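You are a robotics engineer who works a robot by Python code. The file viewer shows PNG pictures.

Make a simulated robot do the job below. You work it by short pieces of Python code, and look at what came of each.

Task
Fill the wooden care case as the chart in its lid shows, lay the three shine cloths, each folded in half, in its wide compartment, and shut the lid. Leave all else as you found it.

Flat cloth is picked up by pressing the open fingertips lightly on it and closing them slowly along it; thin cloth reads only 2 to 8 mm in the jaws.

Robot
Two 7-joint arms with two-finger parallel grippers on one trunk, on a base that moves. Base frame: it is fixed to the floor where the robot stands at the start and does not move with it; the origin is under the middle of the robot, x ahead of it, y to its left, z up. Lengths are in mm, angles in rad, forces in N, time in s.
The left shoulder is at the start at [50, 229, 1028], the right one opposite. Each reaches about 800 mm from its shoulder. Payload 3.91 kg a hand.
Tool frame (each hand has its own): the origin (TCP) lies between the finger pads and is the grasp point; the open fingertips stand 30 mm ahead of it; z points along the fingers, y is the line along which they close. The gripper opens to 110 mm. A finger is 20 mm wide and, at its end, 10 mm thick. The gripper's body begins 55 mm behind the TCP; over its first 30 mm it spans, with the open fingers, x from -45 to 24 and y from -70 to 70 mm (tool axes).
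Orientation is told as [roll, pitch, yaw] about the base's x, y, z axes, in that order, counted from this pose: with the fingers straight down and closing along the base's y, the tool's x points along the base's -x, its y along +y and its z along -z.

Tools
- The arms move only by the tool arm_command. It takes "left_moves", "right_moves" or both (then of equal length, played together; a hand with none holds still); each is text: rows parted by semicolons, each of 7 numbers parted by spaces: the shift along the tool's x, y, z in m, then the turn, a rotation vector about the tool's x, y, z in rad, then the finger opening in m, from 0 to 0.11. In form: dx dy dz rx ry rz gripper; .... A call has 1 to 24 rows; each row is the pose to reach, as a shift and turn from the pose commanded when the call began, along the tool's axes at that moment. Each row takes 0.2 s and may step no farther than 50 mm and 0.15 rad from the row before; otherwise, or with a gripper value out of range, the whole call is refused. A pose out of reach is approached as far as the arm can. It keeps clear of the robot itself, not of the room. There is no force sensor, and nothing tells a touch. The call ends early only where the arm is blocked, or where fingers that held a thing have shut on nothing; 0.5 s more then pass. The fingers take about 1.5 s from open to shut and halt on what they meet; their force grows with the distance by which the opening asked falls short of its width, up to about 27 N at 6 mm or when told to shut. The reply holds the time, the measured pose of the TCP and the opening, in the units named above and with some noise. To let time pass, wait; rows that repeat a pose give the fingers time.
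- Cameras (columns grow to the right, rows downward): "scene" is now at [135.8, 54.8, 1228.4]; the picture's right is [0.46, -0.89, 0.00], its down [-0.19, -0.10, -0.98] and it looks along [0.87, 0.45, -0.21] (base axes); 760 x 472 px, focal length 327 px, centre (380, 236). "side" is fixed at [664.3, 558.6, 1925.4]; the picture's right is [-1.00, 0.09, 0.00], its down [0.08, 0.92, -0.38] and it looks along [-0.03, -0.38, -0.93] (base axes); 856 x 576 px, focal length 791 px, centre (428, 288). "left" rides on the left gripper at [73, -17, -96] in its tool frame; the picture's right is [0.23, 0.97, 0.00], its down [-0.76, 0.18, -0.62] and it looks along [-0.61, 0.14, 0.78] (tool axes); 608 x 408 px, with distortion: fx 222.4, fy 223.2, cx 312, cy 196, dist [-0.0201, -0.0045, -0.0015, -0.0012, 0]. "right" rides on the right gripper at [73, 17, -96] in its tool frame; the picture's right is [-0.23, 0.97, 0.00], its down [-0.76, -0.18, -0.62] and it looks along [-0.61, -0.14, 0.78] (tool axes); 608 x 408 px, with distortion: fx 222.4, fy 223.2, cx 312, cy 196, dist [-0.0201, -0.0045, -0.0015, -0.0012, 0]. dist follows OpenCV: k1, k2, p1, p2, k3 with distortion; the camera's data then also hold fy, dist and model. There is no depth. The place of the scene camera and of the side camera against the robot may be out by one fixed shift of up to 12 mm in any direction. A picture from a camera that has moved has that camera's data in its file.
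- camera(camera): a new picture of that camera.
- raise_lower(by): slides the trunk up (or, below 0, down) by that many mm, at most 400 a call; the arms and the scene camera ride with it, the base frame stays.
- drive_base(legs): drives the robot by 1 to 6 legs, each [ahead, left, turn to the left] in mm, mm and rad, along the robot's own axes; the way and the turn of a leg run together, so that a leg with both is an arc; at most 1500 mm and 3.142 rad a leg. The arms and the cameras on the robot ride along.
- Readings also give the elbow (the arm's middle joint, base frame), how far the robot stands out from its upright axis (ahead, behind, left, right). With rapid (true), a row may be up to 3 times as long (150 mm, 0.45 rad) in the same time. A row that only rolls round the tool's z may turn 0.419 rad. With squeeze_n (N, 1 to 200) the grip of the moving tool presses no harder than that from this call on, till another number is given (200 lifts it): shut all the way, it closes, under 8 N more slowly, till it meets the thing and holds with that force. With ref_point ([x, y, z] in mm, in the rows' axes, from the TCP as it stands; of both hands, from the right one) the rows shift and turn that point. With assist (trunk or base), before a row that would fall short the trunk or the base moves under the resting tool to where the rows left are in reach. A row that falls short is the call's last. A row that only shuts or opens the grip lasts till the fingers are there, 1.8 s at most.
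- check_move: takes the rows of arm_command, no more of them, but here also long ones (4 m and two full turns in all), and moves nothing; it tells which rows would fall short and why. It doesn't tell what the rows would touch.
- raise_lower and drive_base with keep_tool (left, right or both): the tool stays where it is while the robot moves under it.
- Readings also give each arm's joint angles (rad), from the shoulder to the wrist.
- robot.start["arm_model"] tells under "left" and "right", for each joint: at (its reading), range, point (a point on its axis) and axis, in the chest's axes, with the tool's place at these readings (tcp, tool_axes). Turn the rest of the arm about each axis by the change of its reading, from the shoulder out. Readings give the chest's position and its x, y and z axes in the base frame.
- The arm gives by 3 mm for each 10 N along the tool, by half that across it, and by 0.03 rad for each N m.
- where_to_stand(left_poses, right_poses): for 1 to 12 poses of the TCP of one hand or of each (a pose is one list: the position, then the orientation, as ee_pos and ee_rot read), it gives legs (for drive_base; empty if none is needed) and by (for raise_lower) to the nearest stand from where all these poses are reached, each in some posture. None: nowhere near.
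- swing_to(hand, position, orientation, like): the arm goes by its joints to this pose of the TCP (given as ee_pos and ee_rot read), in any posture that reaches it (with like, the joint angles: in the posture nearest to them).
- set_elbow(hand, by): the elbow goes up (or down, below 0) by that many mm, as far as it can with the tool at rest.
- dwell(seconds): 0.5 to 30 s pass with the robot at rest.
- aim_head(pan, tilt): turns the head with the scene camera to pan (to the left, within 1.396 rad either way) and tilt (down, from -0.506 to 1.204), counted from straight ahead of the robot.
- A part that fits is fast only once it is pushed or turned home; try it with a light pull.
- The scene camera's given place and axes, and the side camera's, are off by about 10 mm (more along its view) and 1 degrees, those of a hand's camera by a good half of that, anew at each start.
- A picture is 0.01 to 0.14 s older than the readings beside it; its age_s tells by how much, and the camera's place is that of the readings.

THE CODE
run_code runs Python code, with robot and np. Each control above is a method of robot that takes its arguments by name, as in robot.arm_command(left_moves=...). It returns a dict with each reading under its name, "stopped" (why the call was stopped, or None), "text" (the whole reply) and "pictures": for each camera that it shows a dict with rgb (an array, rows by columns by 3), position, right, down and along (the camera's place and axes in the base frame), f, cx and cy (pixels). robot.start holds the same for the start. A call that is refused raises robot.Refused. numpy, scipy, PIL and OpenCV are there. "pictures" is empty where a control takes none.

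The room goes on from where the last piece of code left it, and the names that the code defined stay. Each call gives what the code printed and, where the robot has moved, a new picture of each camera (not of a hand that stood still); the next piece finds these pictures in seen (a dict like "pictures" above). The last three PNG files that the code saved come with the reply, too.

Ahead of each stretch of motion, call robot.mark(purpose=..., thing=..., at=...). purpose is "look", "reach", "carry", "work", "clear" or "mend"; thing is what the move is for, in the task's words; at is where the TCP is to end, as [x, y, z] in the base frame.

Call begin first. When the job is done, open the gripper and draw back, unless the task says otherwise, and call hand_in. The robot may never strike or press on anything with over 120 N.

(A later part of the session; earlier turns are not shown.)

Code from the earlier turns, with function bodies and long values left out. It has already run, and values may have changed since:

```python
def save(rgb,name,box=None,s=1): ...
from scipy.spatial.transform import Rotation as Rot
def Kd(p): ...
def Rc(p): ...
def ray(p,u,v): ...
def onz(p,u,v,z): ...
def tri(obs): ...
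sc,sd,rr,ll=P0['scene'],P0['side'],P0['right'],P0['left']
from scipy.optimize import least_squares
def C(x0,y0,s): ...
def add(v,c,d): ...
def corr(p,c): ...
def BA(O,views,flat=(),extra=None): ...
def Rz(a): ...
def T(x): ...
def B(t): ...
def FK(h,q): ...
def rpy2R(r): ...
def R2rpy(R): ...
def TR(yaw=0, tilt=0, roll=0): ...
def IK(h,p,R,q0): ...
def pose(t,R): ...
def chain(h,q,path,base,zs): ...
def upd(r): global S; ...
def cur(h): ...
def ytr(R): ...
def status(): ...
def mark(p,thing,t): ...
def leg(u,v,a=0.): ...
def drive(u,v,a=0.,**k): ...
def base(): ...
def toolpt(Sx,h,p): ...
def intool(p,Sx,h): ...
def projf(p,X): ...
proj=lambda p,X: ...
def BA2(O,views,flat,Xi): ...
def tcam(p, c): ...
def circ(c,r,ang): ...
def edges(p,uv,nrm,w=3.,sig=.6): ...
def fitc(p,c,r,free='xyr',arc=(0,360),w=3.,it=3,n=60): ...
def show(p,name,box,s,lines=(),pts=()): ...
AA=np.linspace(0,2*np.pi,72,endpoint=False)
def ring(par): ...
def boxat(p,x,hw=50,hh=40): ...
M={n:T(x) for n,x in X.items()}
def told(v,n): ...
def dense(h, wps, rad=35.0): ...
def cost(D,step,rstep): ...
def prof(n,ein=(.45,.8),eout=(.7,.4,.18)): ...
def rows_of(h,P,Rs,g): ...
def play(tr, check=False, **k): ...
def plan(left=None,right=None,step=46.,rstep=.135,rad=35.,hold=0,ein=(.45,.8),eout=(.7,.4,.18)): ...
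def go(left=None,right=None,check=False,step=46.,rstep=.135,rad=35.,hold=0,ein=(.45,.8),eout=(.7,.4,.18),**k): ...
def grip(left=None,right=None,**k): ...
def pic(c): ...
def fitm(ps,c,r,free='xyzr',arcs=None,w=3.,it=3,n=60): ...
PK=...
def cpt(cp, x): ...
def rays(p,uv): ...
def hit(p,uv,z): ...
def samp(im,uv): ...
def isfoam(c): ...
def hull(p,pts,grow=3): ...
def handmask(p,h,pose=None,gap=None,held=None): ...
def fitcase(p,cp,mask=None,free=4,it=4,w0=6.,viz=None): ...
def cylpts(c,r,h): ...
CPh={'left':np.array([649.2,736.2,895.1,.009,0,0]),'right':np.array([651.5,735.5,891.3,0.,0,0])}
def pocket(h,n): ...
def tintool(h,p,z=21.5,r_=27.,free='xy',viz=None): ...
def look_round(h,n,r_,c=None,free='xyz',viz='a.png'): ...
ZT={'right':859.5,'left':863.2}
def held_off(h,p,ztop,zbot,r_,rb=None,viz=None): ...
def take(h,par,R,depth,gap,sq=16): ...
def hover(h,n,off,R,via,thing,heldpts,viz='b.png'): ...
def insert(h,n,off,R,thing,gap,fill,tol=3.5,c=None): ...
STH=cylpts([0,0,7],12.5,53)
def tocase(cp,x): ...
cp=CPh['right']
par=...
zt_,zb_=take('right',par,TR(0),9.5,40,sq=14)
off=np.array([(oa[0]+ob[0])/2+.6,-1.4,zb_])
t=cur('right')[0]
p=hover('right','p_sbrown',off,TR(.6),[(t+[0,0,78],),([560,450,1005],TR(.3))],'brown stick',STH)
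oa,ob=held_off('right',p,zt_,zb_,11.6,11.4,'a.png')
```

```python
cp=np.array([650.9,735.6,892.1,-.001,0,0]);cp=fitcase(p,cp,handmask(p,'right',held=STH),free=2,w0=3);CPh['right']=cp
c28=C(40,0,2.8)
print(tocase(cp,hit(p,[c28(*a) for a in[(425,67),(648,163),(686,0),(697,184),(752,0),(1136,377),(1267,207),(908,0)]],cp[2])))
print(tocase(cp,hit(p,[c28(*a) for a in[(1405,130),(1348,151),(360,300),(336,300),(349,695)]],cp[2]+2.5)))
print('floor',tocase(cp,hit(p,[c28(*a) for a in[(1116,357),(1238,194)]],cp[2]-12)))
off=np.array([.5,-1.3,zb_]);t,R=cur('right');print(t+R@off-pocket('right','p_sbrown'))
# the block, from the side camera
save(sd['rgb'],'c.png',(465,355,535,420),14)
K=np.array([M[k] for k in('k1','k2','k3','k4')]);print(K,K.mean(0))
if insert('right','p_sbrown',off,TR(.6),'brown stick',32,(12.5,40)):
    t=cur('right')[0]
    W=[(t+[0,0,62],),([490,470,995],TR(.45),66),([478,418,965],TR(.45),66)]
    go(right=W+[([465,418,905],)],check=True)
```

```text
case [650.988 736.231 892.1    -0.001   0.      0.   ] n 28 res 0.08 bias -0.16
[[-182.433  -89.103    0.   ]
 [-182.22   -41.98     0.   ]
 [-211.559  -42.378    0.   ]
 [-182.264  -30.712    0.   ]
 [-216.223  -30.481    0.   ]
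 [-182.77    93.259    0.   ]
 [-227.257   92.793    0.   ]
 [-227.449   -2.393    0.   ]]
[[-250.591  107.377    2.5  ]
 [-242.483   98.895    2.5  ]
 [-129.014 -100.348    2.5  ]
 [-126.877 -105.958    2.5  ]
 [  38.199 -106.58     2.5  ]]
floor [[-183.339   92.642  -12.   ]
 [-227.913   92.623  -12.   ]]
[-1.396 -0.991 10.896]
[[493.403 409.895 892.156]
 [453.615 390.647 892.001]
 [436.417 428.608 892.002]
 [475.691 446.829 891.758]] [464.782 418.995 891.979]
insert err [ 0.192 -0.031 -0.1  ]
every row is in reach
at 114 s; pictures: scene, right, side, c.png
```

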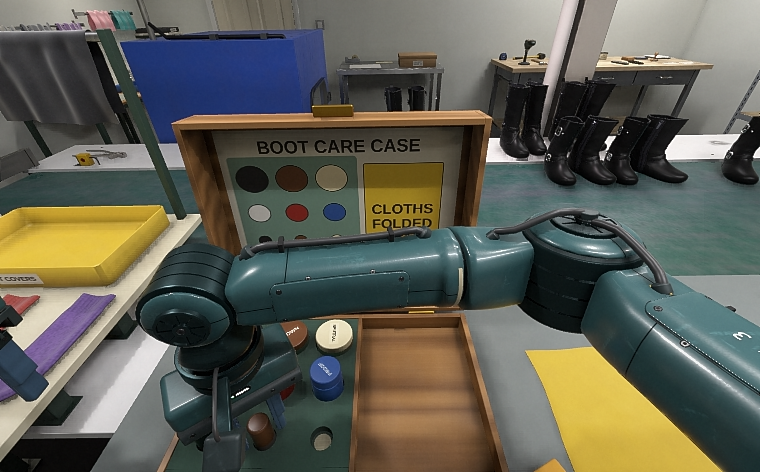

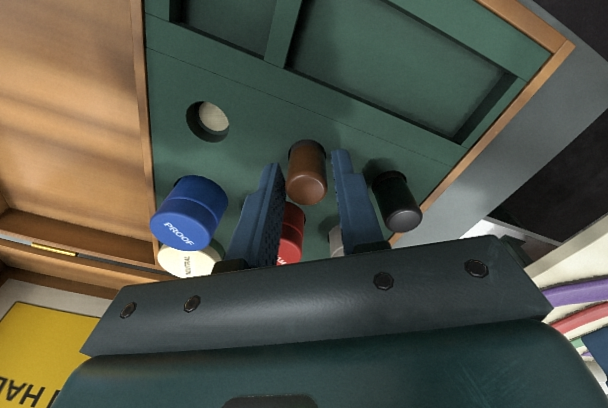

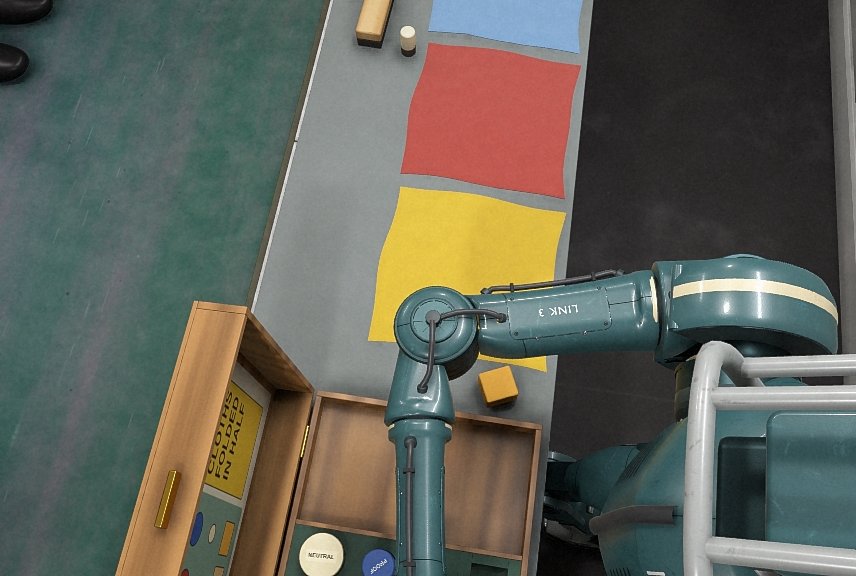

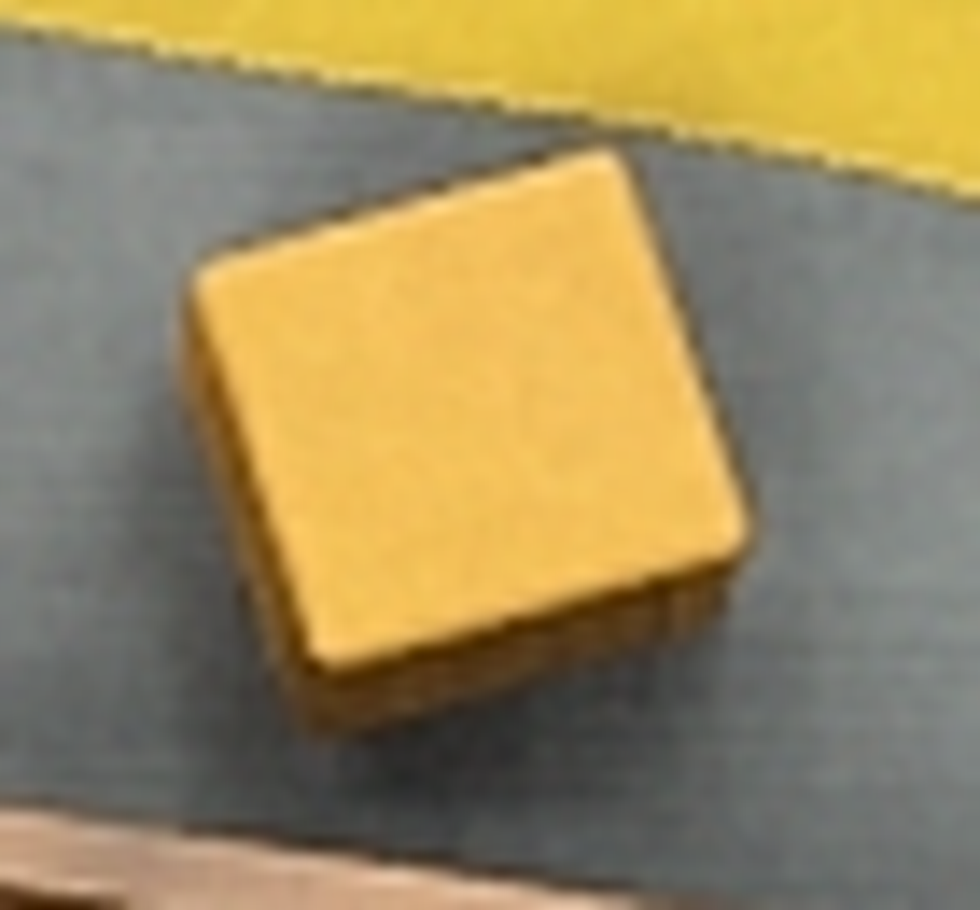

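```python
mark('reach','block',[465,418,908])
W=[(t+[0,0,62],),([490,470,995],TR(.45),58),([472,418,965],TR(.45),58)]
go(right=W,rad=40);status()
def seg(a,b,n=14,m=.12): return np.array(a,float)+np.linspace(m,1-m,n)[:,None]*(np.array(b,float)-a)
def fitseg(p,model,x0,w=4.,it=3,sig=None):
    # model(x)-> list of (a,b) 3D segments
    x=np.array(x0,float)
    for k in range(it):
        D=[]
        for a,b in model(x):
            uv=projf(p,seg(a,b));tg=np.gradient(uv,axis=0);nr=np.c_[tg[:,1],-tg[:,0]];nr/=np.linalg.norm(nr,axis=1)[:,None]
            ok=(uv[:,0]>3)&(uv[:,1]>3)&(uv[:,0]<p['rgb'].shape[1]-3)&(uv[:,1]<p['rgb'].shape[0]-3)
            D.append((nr,edges(p,uv,nr,w if k==0 else 2.)[0],ok))
        def f(y):
            r_=[((projf(p,seg(a,b))-e)*nr).sum(1)[ok] for (a,b),(nr,e,ok) in zip(model(y),D)]
            return np.concatenate(r_+([(y-x0)/np.array(sig)] if sig is not None else []))
        s=least_squares(f,x,loss='cauchy',f_scale=.5,x_scale='jac');x=s.x
    return x,float(np.median(abs(s.fun)))
def rect(c,yaw,a,b):  # corners: near-right, far-right, far-left, near-left
    return np.array(c,float)+np.array([[-a,-b,0],[a,-b,0],[a,b,0],[-a,b,0]])/2@Rz(yaw).T
def rl(q): return np.concatenate([seg(q[i],q[(i+1)%4],25,0) for i in range(4)])
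p=pic('right')
q=rect([465,417,890],.44,44,42)
show(p,'a.png',boxat(p,q.mean(0),60,55),8,[rl(q),rl(q-[0,0,30])])
```

```text
left [ 519.1  999.5 1009.8] ytr [ 0.101 -0.003 -0.002] gap 64.1 q [ 1.3   1.59 -1.15  2.14  1.66 -1.69  0.67] elb [ 257. 1142. 1162.]
right [473.  418.  964.9] ytr [ 0.453 -0.003 -0.002] gap 58.3 q [ 1.41  1.   -1.41  2.48  1.54 -1.66  1.01] elb [ 422.  124. 1131.]
base [191.017 603.202  -0.002] chest [ 191.   603.2 1157.3] t 116.5
at 117 s; pictures: scene, right, side, a.png
```

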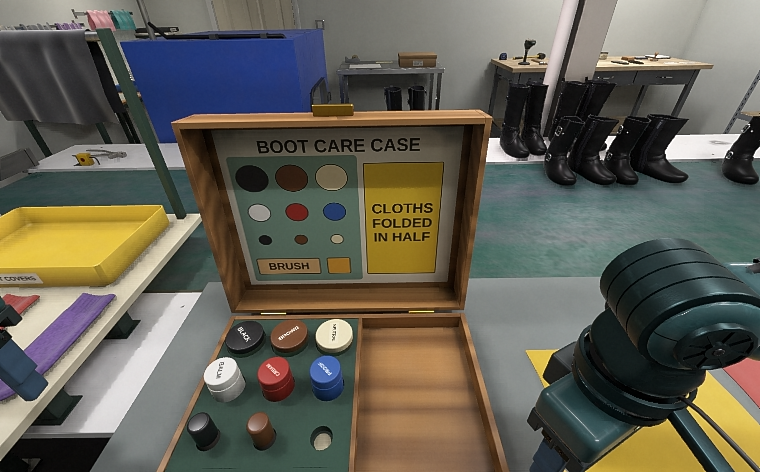

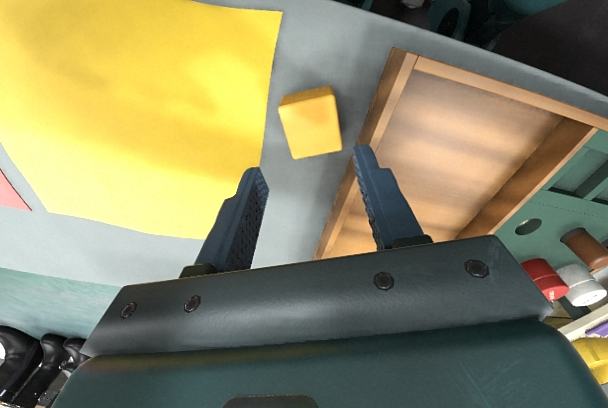

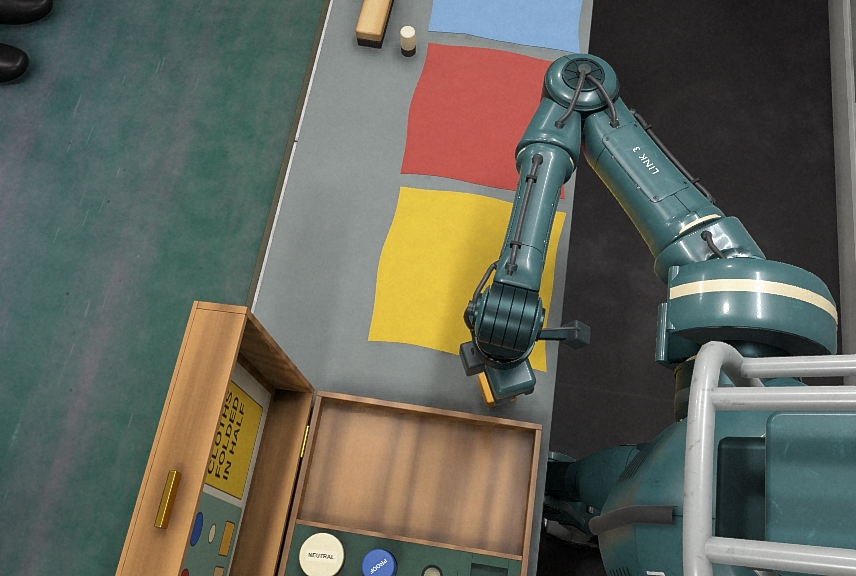

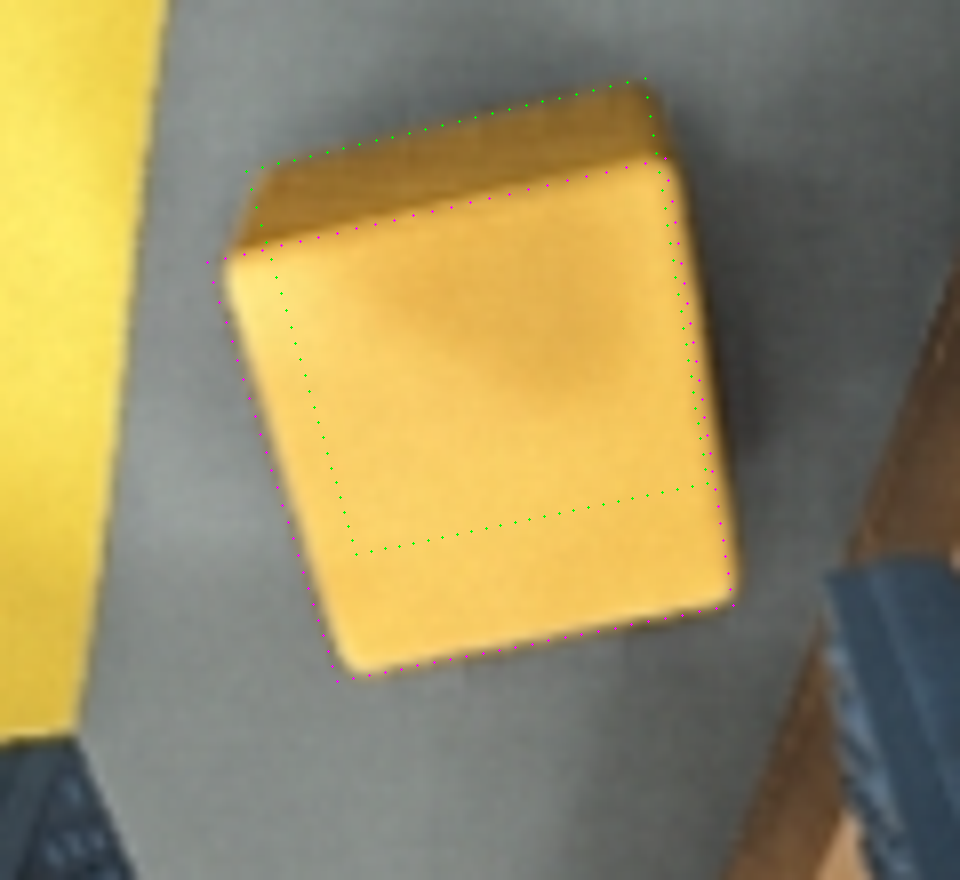

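```python
def blkmodel(zs_,zb):
    def m(x):
        q=rect([x[0],x[1],zs_],x[2],x[3],x[4]);b=rect([x[0],x[1],zb],x[2],x[3],x[4])
        return [(q[0],q[1]),(q[1],q[2]),(q[2],q[3]),(b[3],b[0])]
    return m
x,e=fitseg(p,blkmodel(890,861),[465,418,.44,44,42]);print(x,e)
yw=x[2];R=TR(yw)
tg=np.array([x[0],x[1],890.])-R@[0,-1.3,18.5]
go(right=[(tg+[0,0,35],R,56),(tg,)],step=25)
grip(right=0,squeeze_n=14);status()
p=pic('right');t,R=cur('right')
x,e=fitseg(p,blkmodel(890,861),x,sig=[5,5,.05,.5,.5]);print(x,e)
q=rect([x[0],x[1],890],*x[2:]);show(p,'a.png',boxat(p,q.mean(0),70,65),6,[rl(q),rl(q-[0,0,29])])
off=R.T@(np.array([x[0],x[1],ZT['right']+.5])-t);dyaw=x[2]-ytr(R)[0];print(off,dyaw)
def cpk(h,du,dv): return cpt(CPh[h],[du,dv,0])
BLK=(-204.9,-65.6);BRU=(-204.9,31.1)
R2=TR(np.pi/2+CPh['right'][3]-dyaw)
tg=cpk('right',*BLK)+[0,0,9]-R2@off
W=[(t+[5,0,65],),([475,540,985],TR(1.1)),(tg+[0,-5,35],R2),(tg,)]
go(right=W,check=True)
```

```text
[464.337 417.699   0.437  43.784  41.711] 0.05931791171068242
left [ 519.   999.6 1009.9] ytr [ 0.101 -0.003 -0.002] gap 64.1 q [ 1.3   1.59 -1.15  2.14  1.66 -1.69  0.67] elb [ 257. 1142. 1162.]
right [462.9 419.1 909.2] ytr [0.436 0.005 0.   ] gap 40.3 q [ 1.26  1.01 -1.52  2.49  1.3  -1.57  1.03] elb [ 414.  121. 1103.]
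base [190.92  603.177  -0.002] chest [ 190.9  603.2 1157.3] t 119.1
[464.309 418.549   0.44   44.114  40.82 ] 0.13087828729463544
[-0.814 -1.076 49.205] 0.003695666133000486
every row is in reach
at 119 s; pictures: scene, right, side, a.png
```

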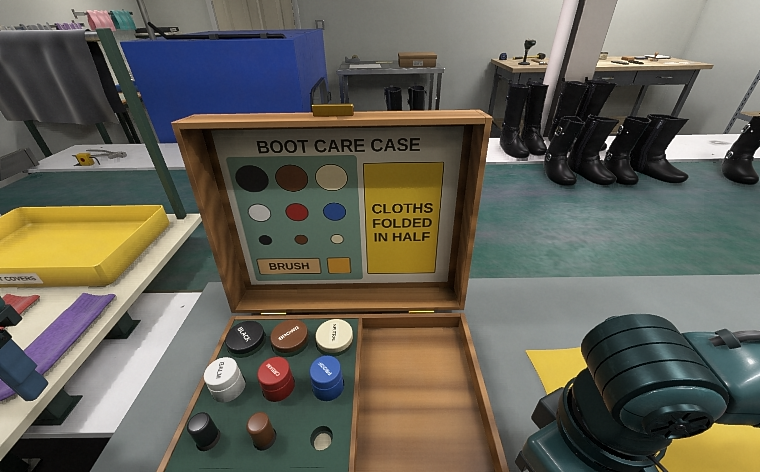

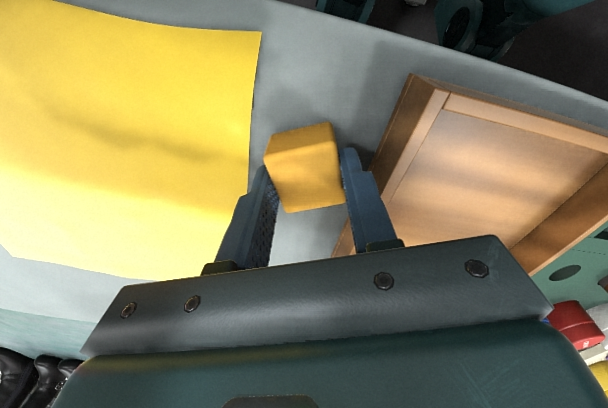

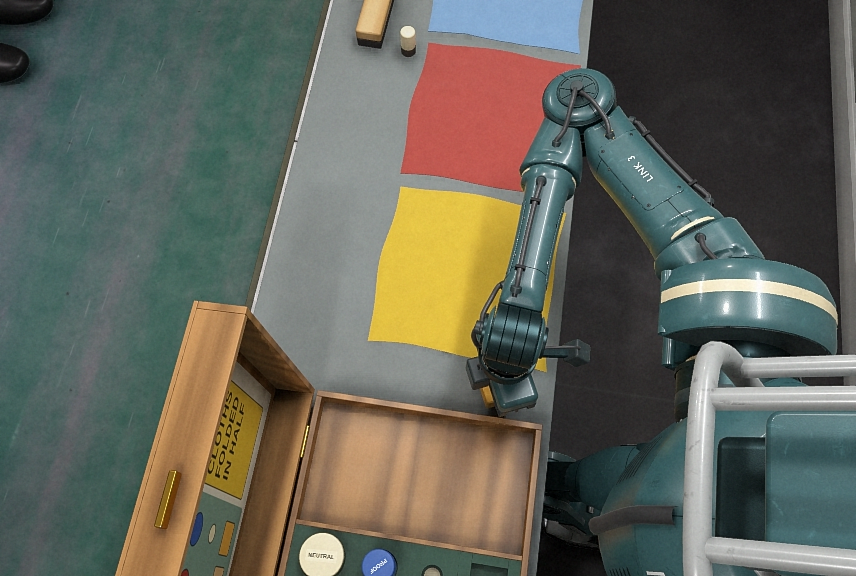

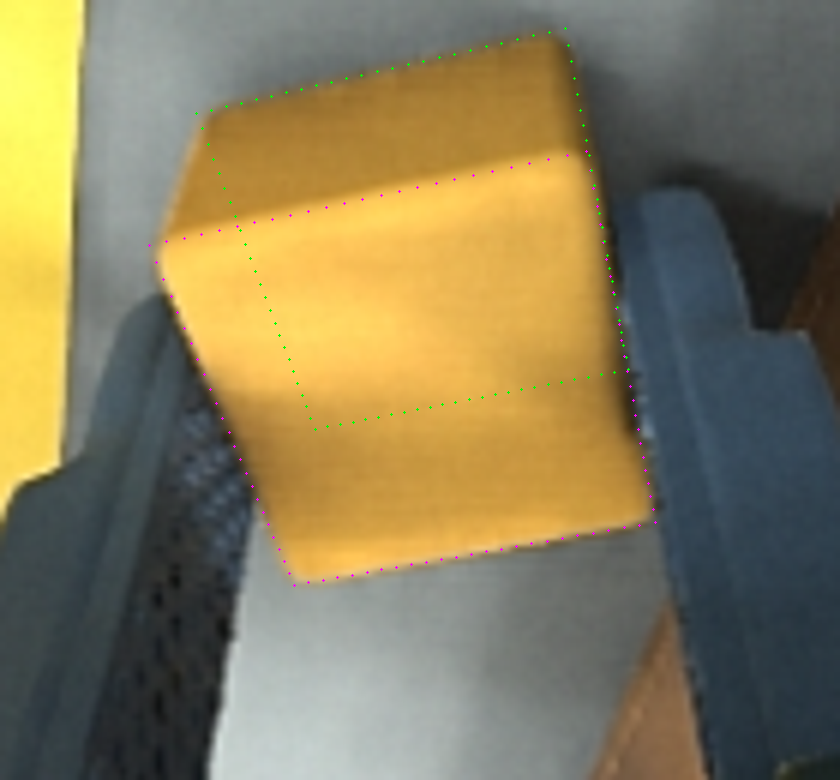

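```python
mark('carry','block',tg-[0,0,20])
go(right=W,rad=40);status()
p=pic('right');t,R=cur('right')
def crect(cp,c,a,b,z=0): return cpt(cp,rect([c[0],c[1],z],0,a,b))
cp=CPh['right'].copy()
def caselines(cp): return [rl(crect(cp,BLK,45,47)),rl(crect(cp,BRU,45,123.6)),cpt(cp,circ([*PK['p_scream'][:2],0],13,AA)),np.r_[cpt(cp,seg([-242.5,-100,2.5],[-242.5,99.2,2.5],40,0)),cpt(cp,seg([-242.5,-100,2.5],[40,-100,2.5],60,0)),cpt(cp,seg([-242.5,99.2,2.5],[40,99.2,2.5],60,0))]]
hq=lambda z:t+(rect([off[0],off[1],z],0,44,41.3))@R.T
show(p,'a.png',(150,40,470,280),5,caselines(cp)+[np.r_[rl(hq(19.2)),rl(hq(48.2))]])
```

```text
left [ 519.2  999.5 1009.9] ytr [ 0.101 -0.003 -0.002] gap 64.1 q [ 1.31  1.58 -1.15  2.14  1.66 -1.7   0.67] elb [ 258. 1143. 1159.]
right [445.8 670.3 950.1] ytr [1.563 0.002 0.004] gap 40.3 q [ 1.45  0.02 -1.53  2.01  1.48 -1.65  0.42] elb [ 549.  389. 1117.]
base [191.21  603.253  -0.002] chest [ 191.2  603.3 1154.3] t 122.1
at 122 s; pictures: scene, right, side, a.png
```

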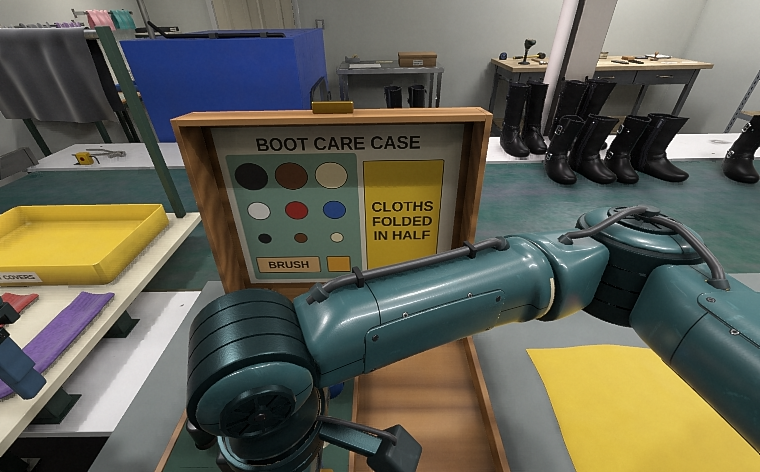

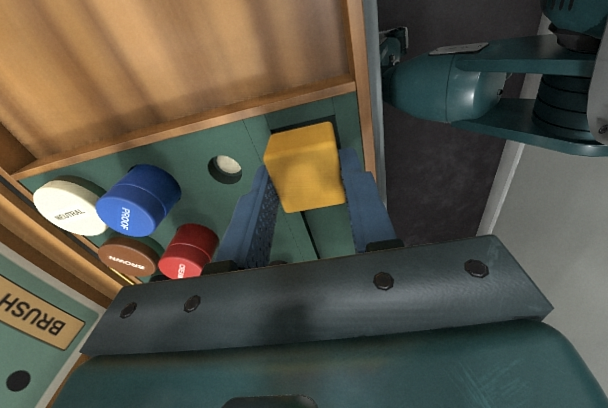

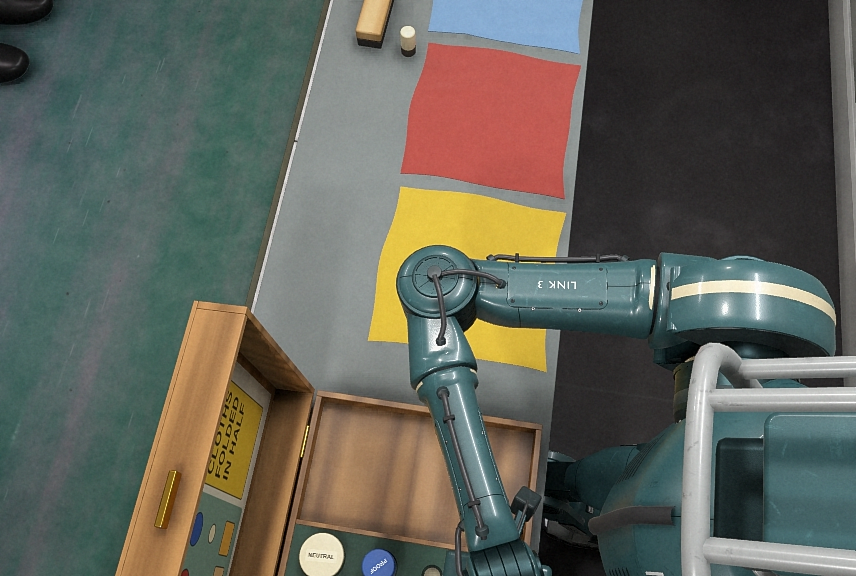

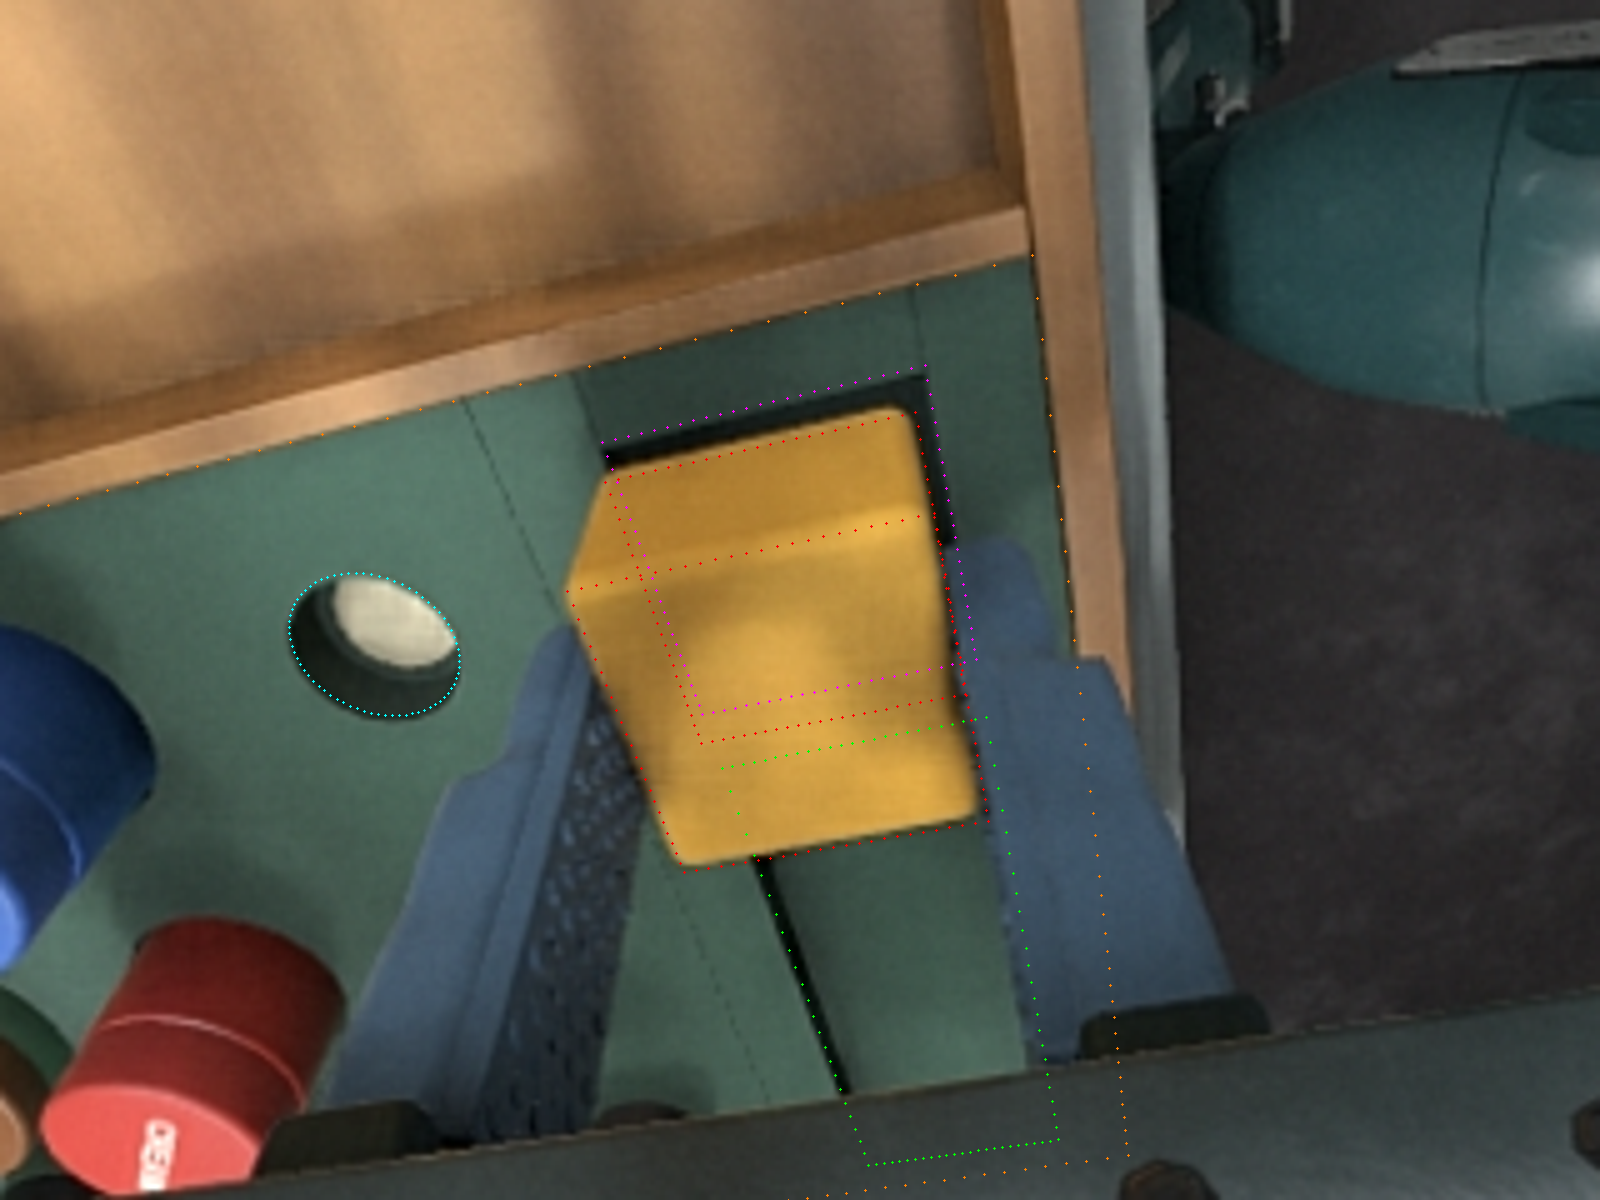

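```python
def heldbox(h,p,zs_,zb,x0,sig):
    t,R=cur(h)
    def m(x):
        q=t+rect([x[0],x[1],zs_],x[2],x[3],x[4])@R.T;b=t+rect([x[0],x[1],zb],x[2],x[3],x[4])@R.T
        return [(q[0],q[1]),(q[3],q[0]),(q[2],q[3]),(b[1],b[2])]
    return fitseg(p,m,x0,sig=sig,w=3)
print(heldbox('right',p,19.2,48.2,[-.8,-1.1,0,44,41.3],[5,5,.05,1,1]))
def m(x):
    q=cpt(cp,rect([x[0],x[1],0],0,45,46));return [(q[0],q[1]),(q[0],q[0]+(q[3]-q[0])*.4)]
print(fitseg(p,m,[-204.9,-65],w=3))
save(p['rgb'],'a.png',(255,100,355,160),14)
save(seen['side']['rgb']*0+sd['rgb'],'b.png',(410,540,540,576),12)
```

```text
(array([ 0.463, -1.888, -0.002, 44.185, 40.572]), 0.12235172070746615)
(array([-204.736,  -65.267]), 0.018497789388484696)
at 122 s; pictures: a.png, b.png
```

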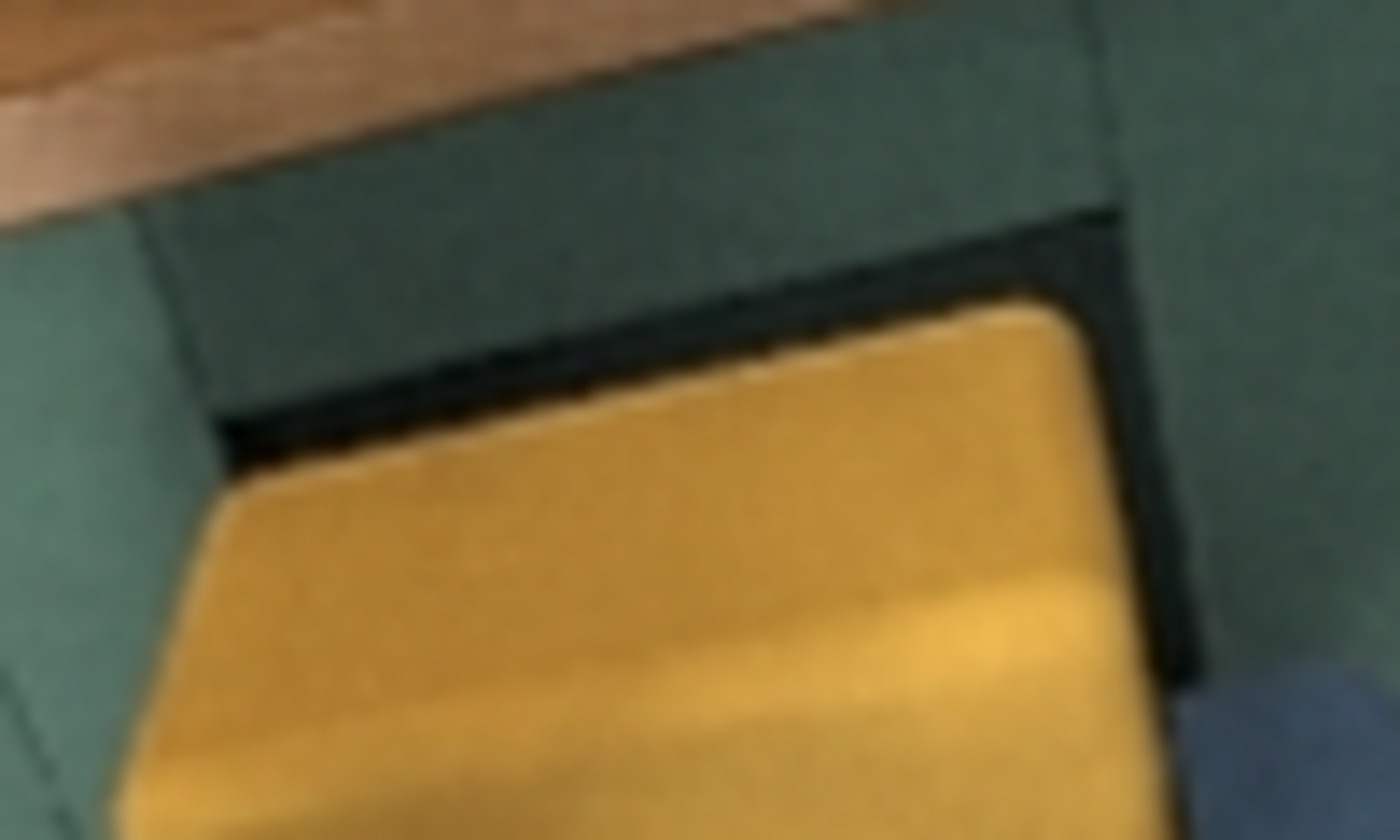

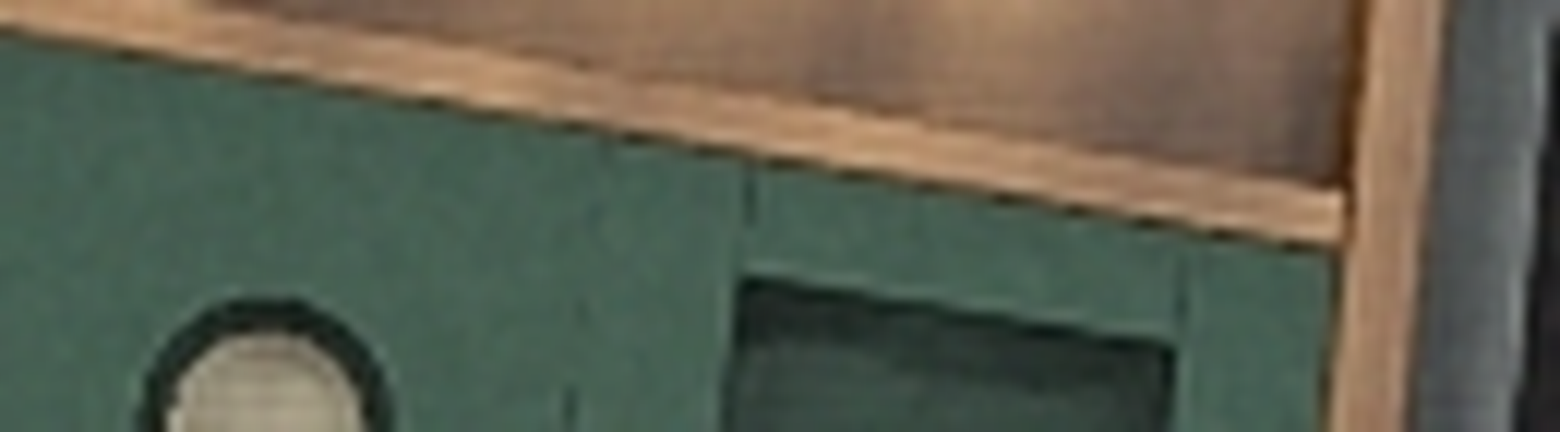

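```python
off=np.array([.4,-1.5,49.2]);BLK=(-204.8,-65.2)
ok=insert('right','blk',off,TR(np.pi/2),'block',49,None,c=cpk('right',*BLK));print(ok);status()
p=pic('right');save(p['rgb'],'a.png',(200,70,420,240),6)
print(np.array([M[k] for k in('br1','br2','br3','br4')]),M['s_cream'])
```

```text
right off by [-0.5  2.3  5.5]
insert err [-0.474  2.294  5.5  ]
False
left [ 518.6  999.9 1009.5] ytr [ 0.101 -0.003 -0.003] gap 64.1 q [ 1.31  1.58 -1.15  2.14  1.66 -1.7   0.67] elb [ 258. 1143. 1159.]
right [444.1 673.9 935.5] ytr [ 1.572 -0.002  0.002] gap 40.8 q [ 1.42  0.01 -1.57  2.    1.44 -1.63  0.41] elb [ 547.  392. 1109.]
base [190.793 603.66   -0.002] chest [ 190.8  603.7 1154.4] t 123.4
[[ 723.6   -241.253  895.151]
 [ 728.108 -121.715  894.451]
 [ 767.68  -122.801  895.207]
 [ 763.642 -241.308  895.229]] [ 680.334 -124.384  909.597]
at 123 s; pictures: scene, right, side, a.png
```

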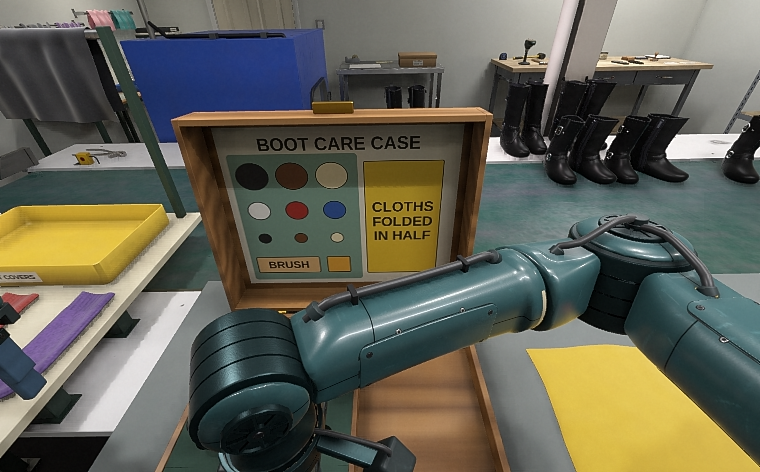

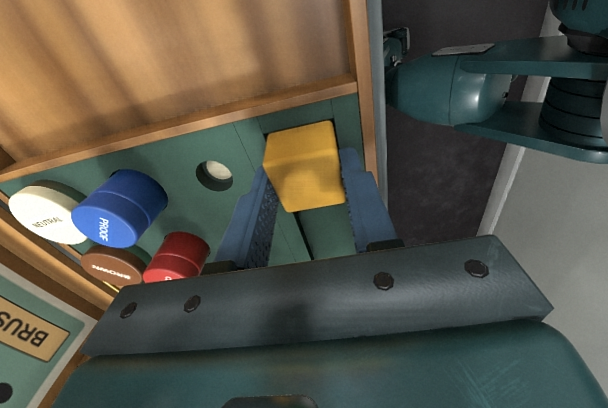

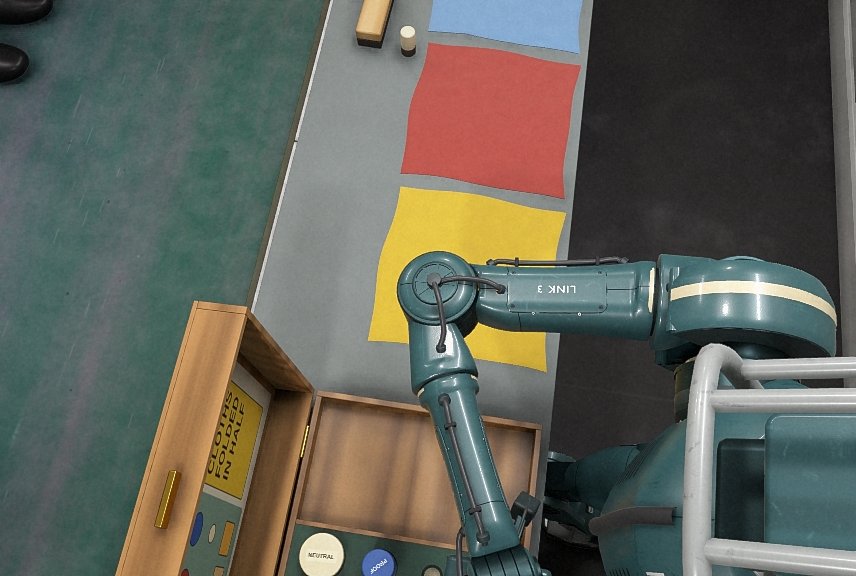

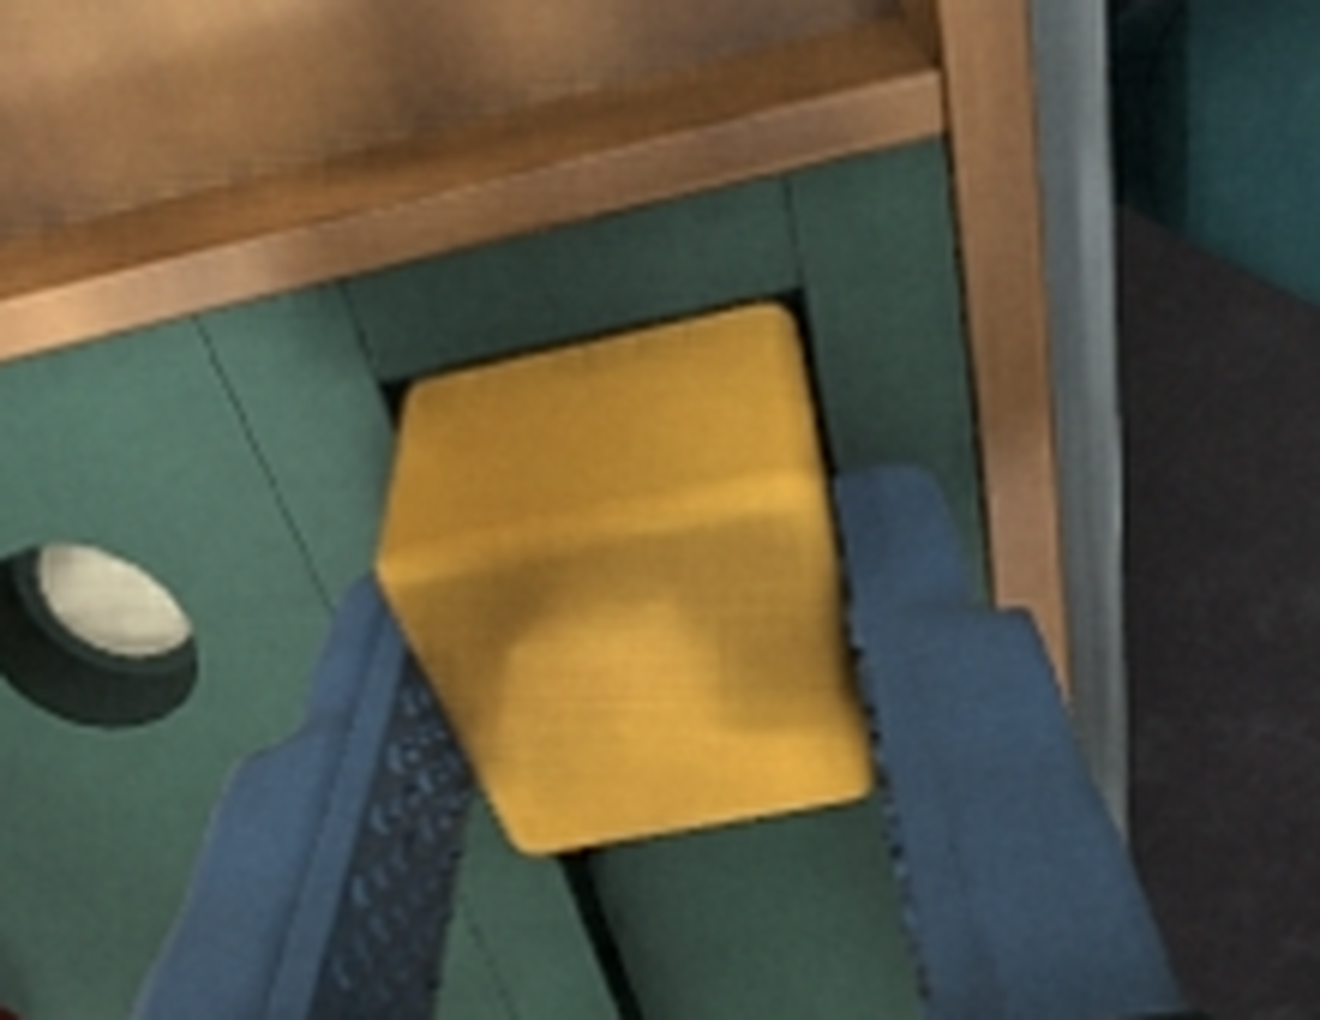

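```python
t,R=cur('right');cp=CPh['right'].copy()
def m(x):
    c=np.r_[x[:4],0,0]
    A=[([-242.5,-100,2.5],[-100,-100,2.5]),([-100,-100,2.5],[30,-100,2.5]),([-242.5,-100,2.5],[-242.5,-50,2.5]),([-182.4,-25,0],[-182.4,20,0])]
    return [(cpt(c,a),cpt(c,b)) for a,b in A]
print(fitseg(p,m,cp[:4],sig=[5,5,5,.01]),cp)
c2=fitcase(p,cp,handmask(p,'right'),free=3,w0=4)
print(fitc(p,pocket('right','p_scream'),13,free='xyz'),pocket('right','p_scream'))
print(heldbox('right',p,19.2,48.2,[.4,-1.5,0,44,41.3],[5,5,.05,1,1]))
hq=lambda z:t+(rect([.46,-1.6,z],0,44,41.3))@R.T
def caselines(cp): return [rl(crect(cp,BLK,45,46.2)),rl(crect(cp,BRU,45,123.6)),cpt(cp,circ([*PK['p_scream'][:2],0],13,AA)),np.r_[cpt(cp,seg([-242.5,-100,2.5],[-242.5,99.2,2.5],40,0)),cpt(cp,seg([-242.5,-100,2.5],[40,-100,2.5],60,0)),cpt(cp,seg([-242.5,99.2,2.5],[40,99.2,2.5],60,0))]]
show(p,'a.png',(180,70,400,240),7,caselines(cp)+[np.r_[rl(hq(19.2)),rl(hq(48.2))]])
```

```text
(array([650.779, 734.987, 894.853,  -0.   ]), 0.11443519714827549) [650.988 736.231 892.1    -0.001   0.      0.   ]
 case [650.393 736.268 893.409  -0.001   0.      0.   ] n 34 res 0.08 bias -0.03
(array([513.76 , 669.929, 893.751,  13.   ]), 0.11645634990148435) [514.572 670.067 892.1  ]
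(array([ 1.016, -2.047, -0.002, 44.502, 41.256]), 0.12327456974889757)
at 123 s; pictures: a.png
```

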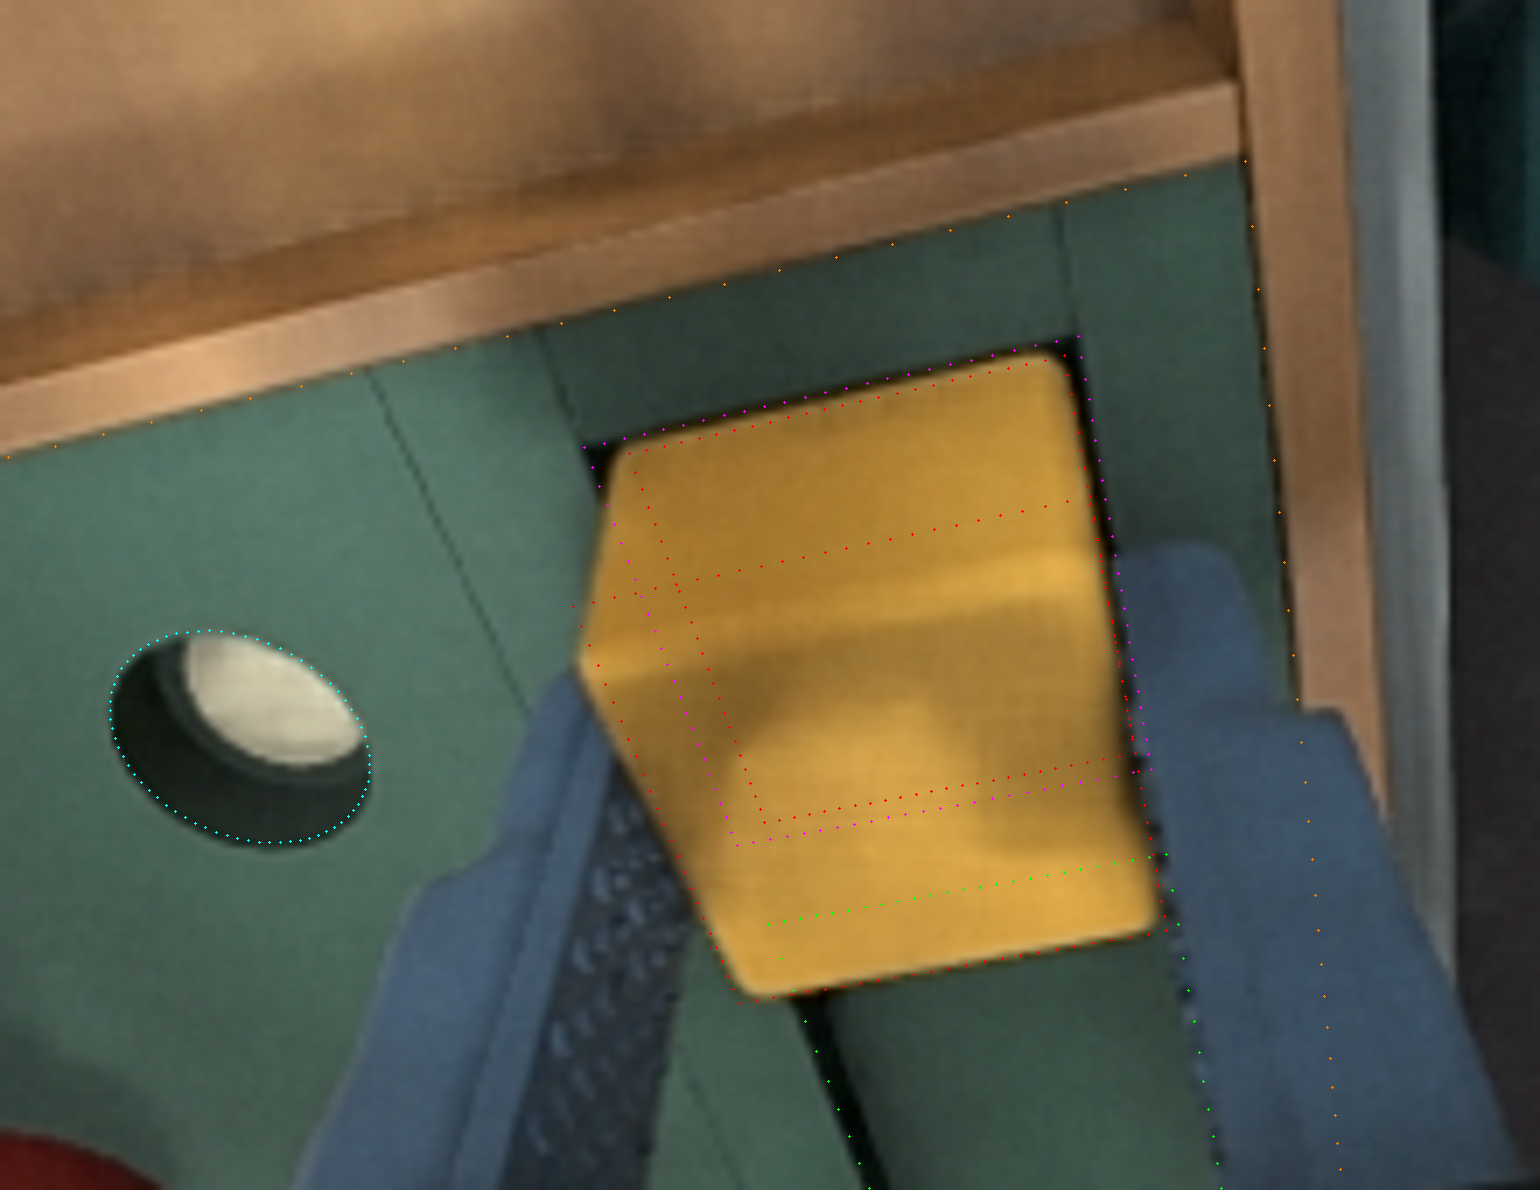

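```python
mark('mend','block',[444.5,672.6,930.5])
upd(robot.arm_command(right_moves='-0.0025 0 -0.0035 0 0 0 0; -0.0045 0 -0.004 0 0 0 0'));status()
p=pic('right');t,R=cur('right')
show(p,'a.png',(180,70,400,240),7,caselines(cp)+[np.r_[rl(hq(19.2)),rl(hq(48.2))]])
```

```text
left [ 519.1  999.7 1009.9] ytr [ 0.101 -0.003 -0.002] gap 64.1 q [ 1.31  1.58 -1.15  2.14  1.66 -1.7   0.67] elb [ 258. 1143. 1158.]
right [444.2 676.5 933.5] ytr [ 1.572 -0.002  0.002] gap 40.3 q [ 1.42 -0.   -1.57  1.99  1.44 -1.63  0.41] elb [ 547.  395. 1108.]
base [191.256 603.472  -0.002] chest [ 191.3  603.5 1154.2] t 124.2
at 124 s; pictures: scene, side, a.png
```

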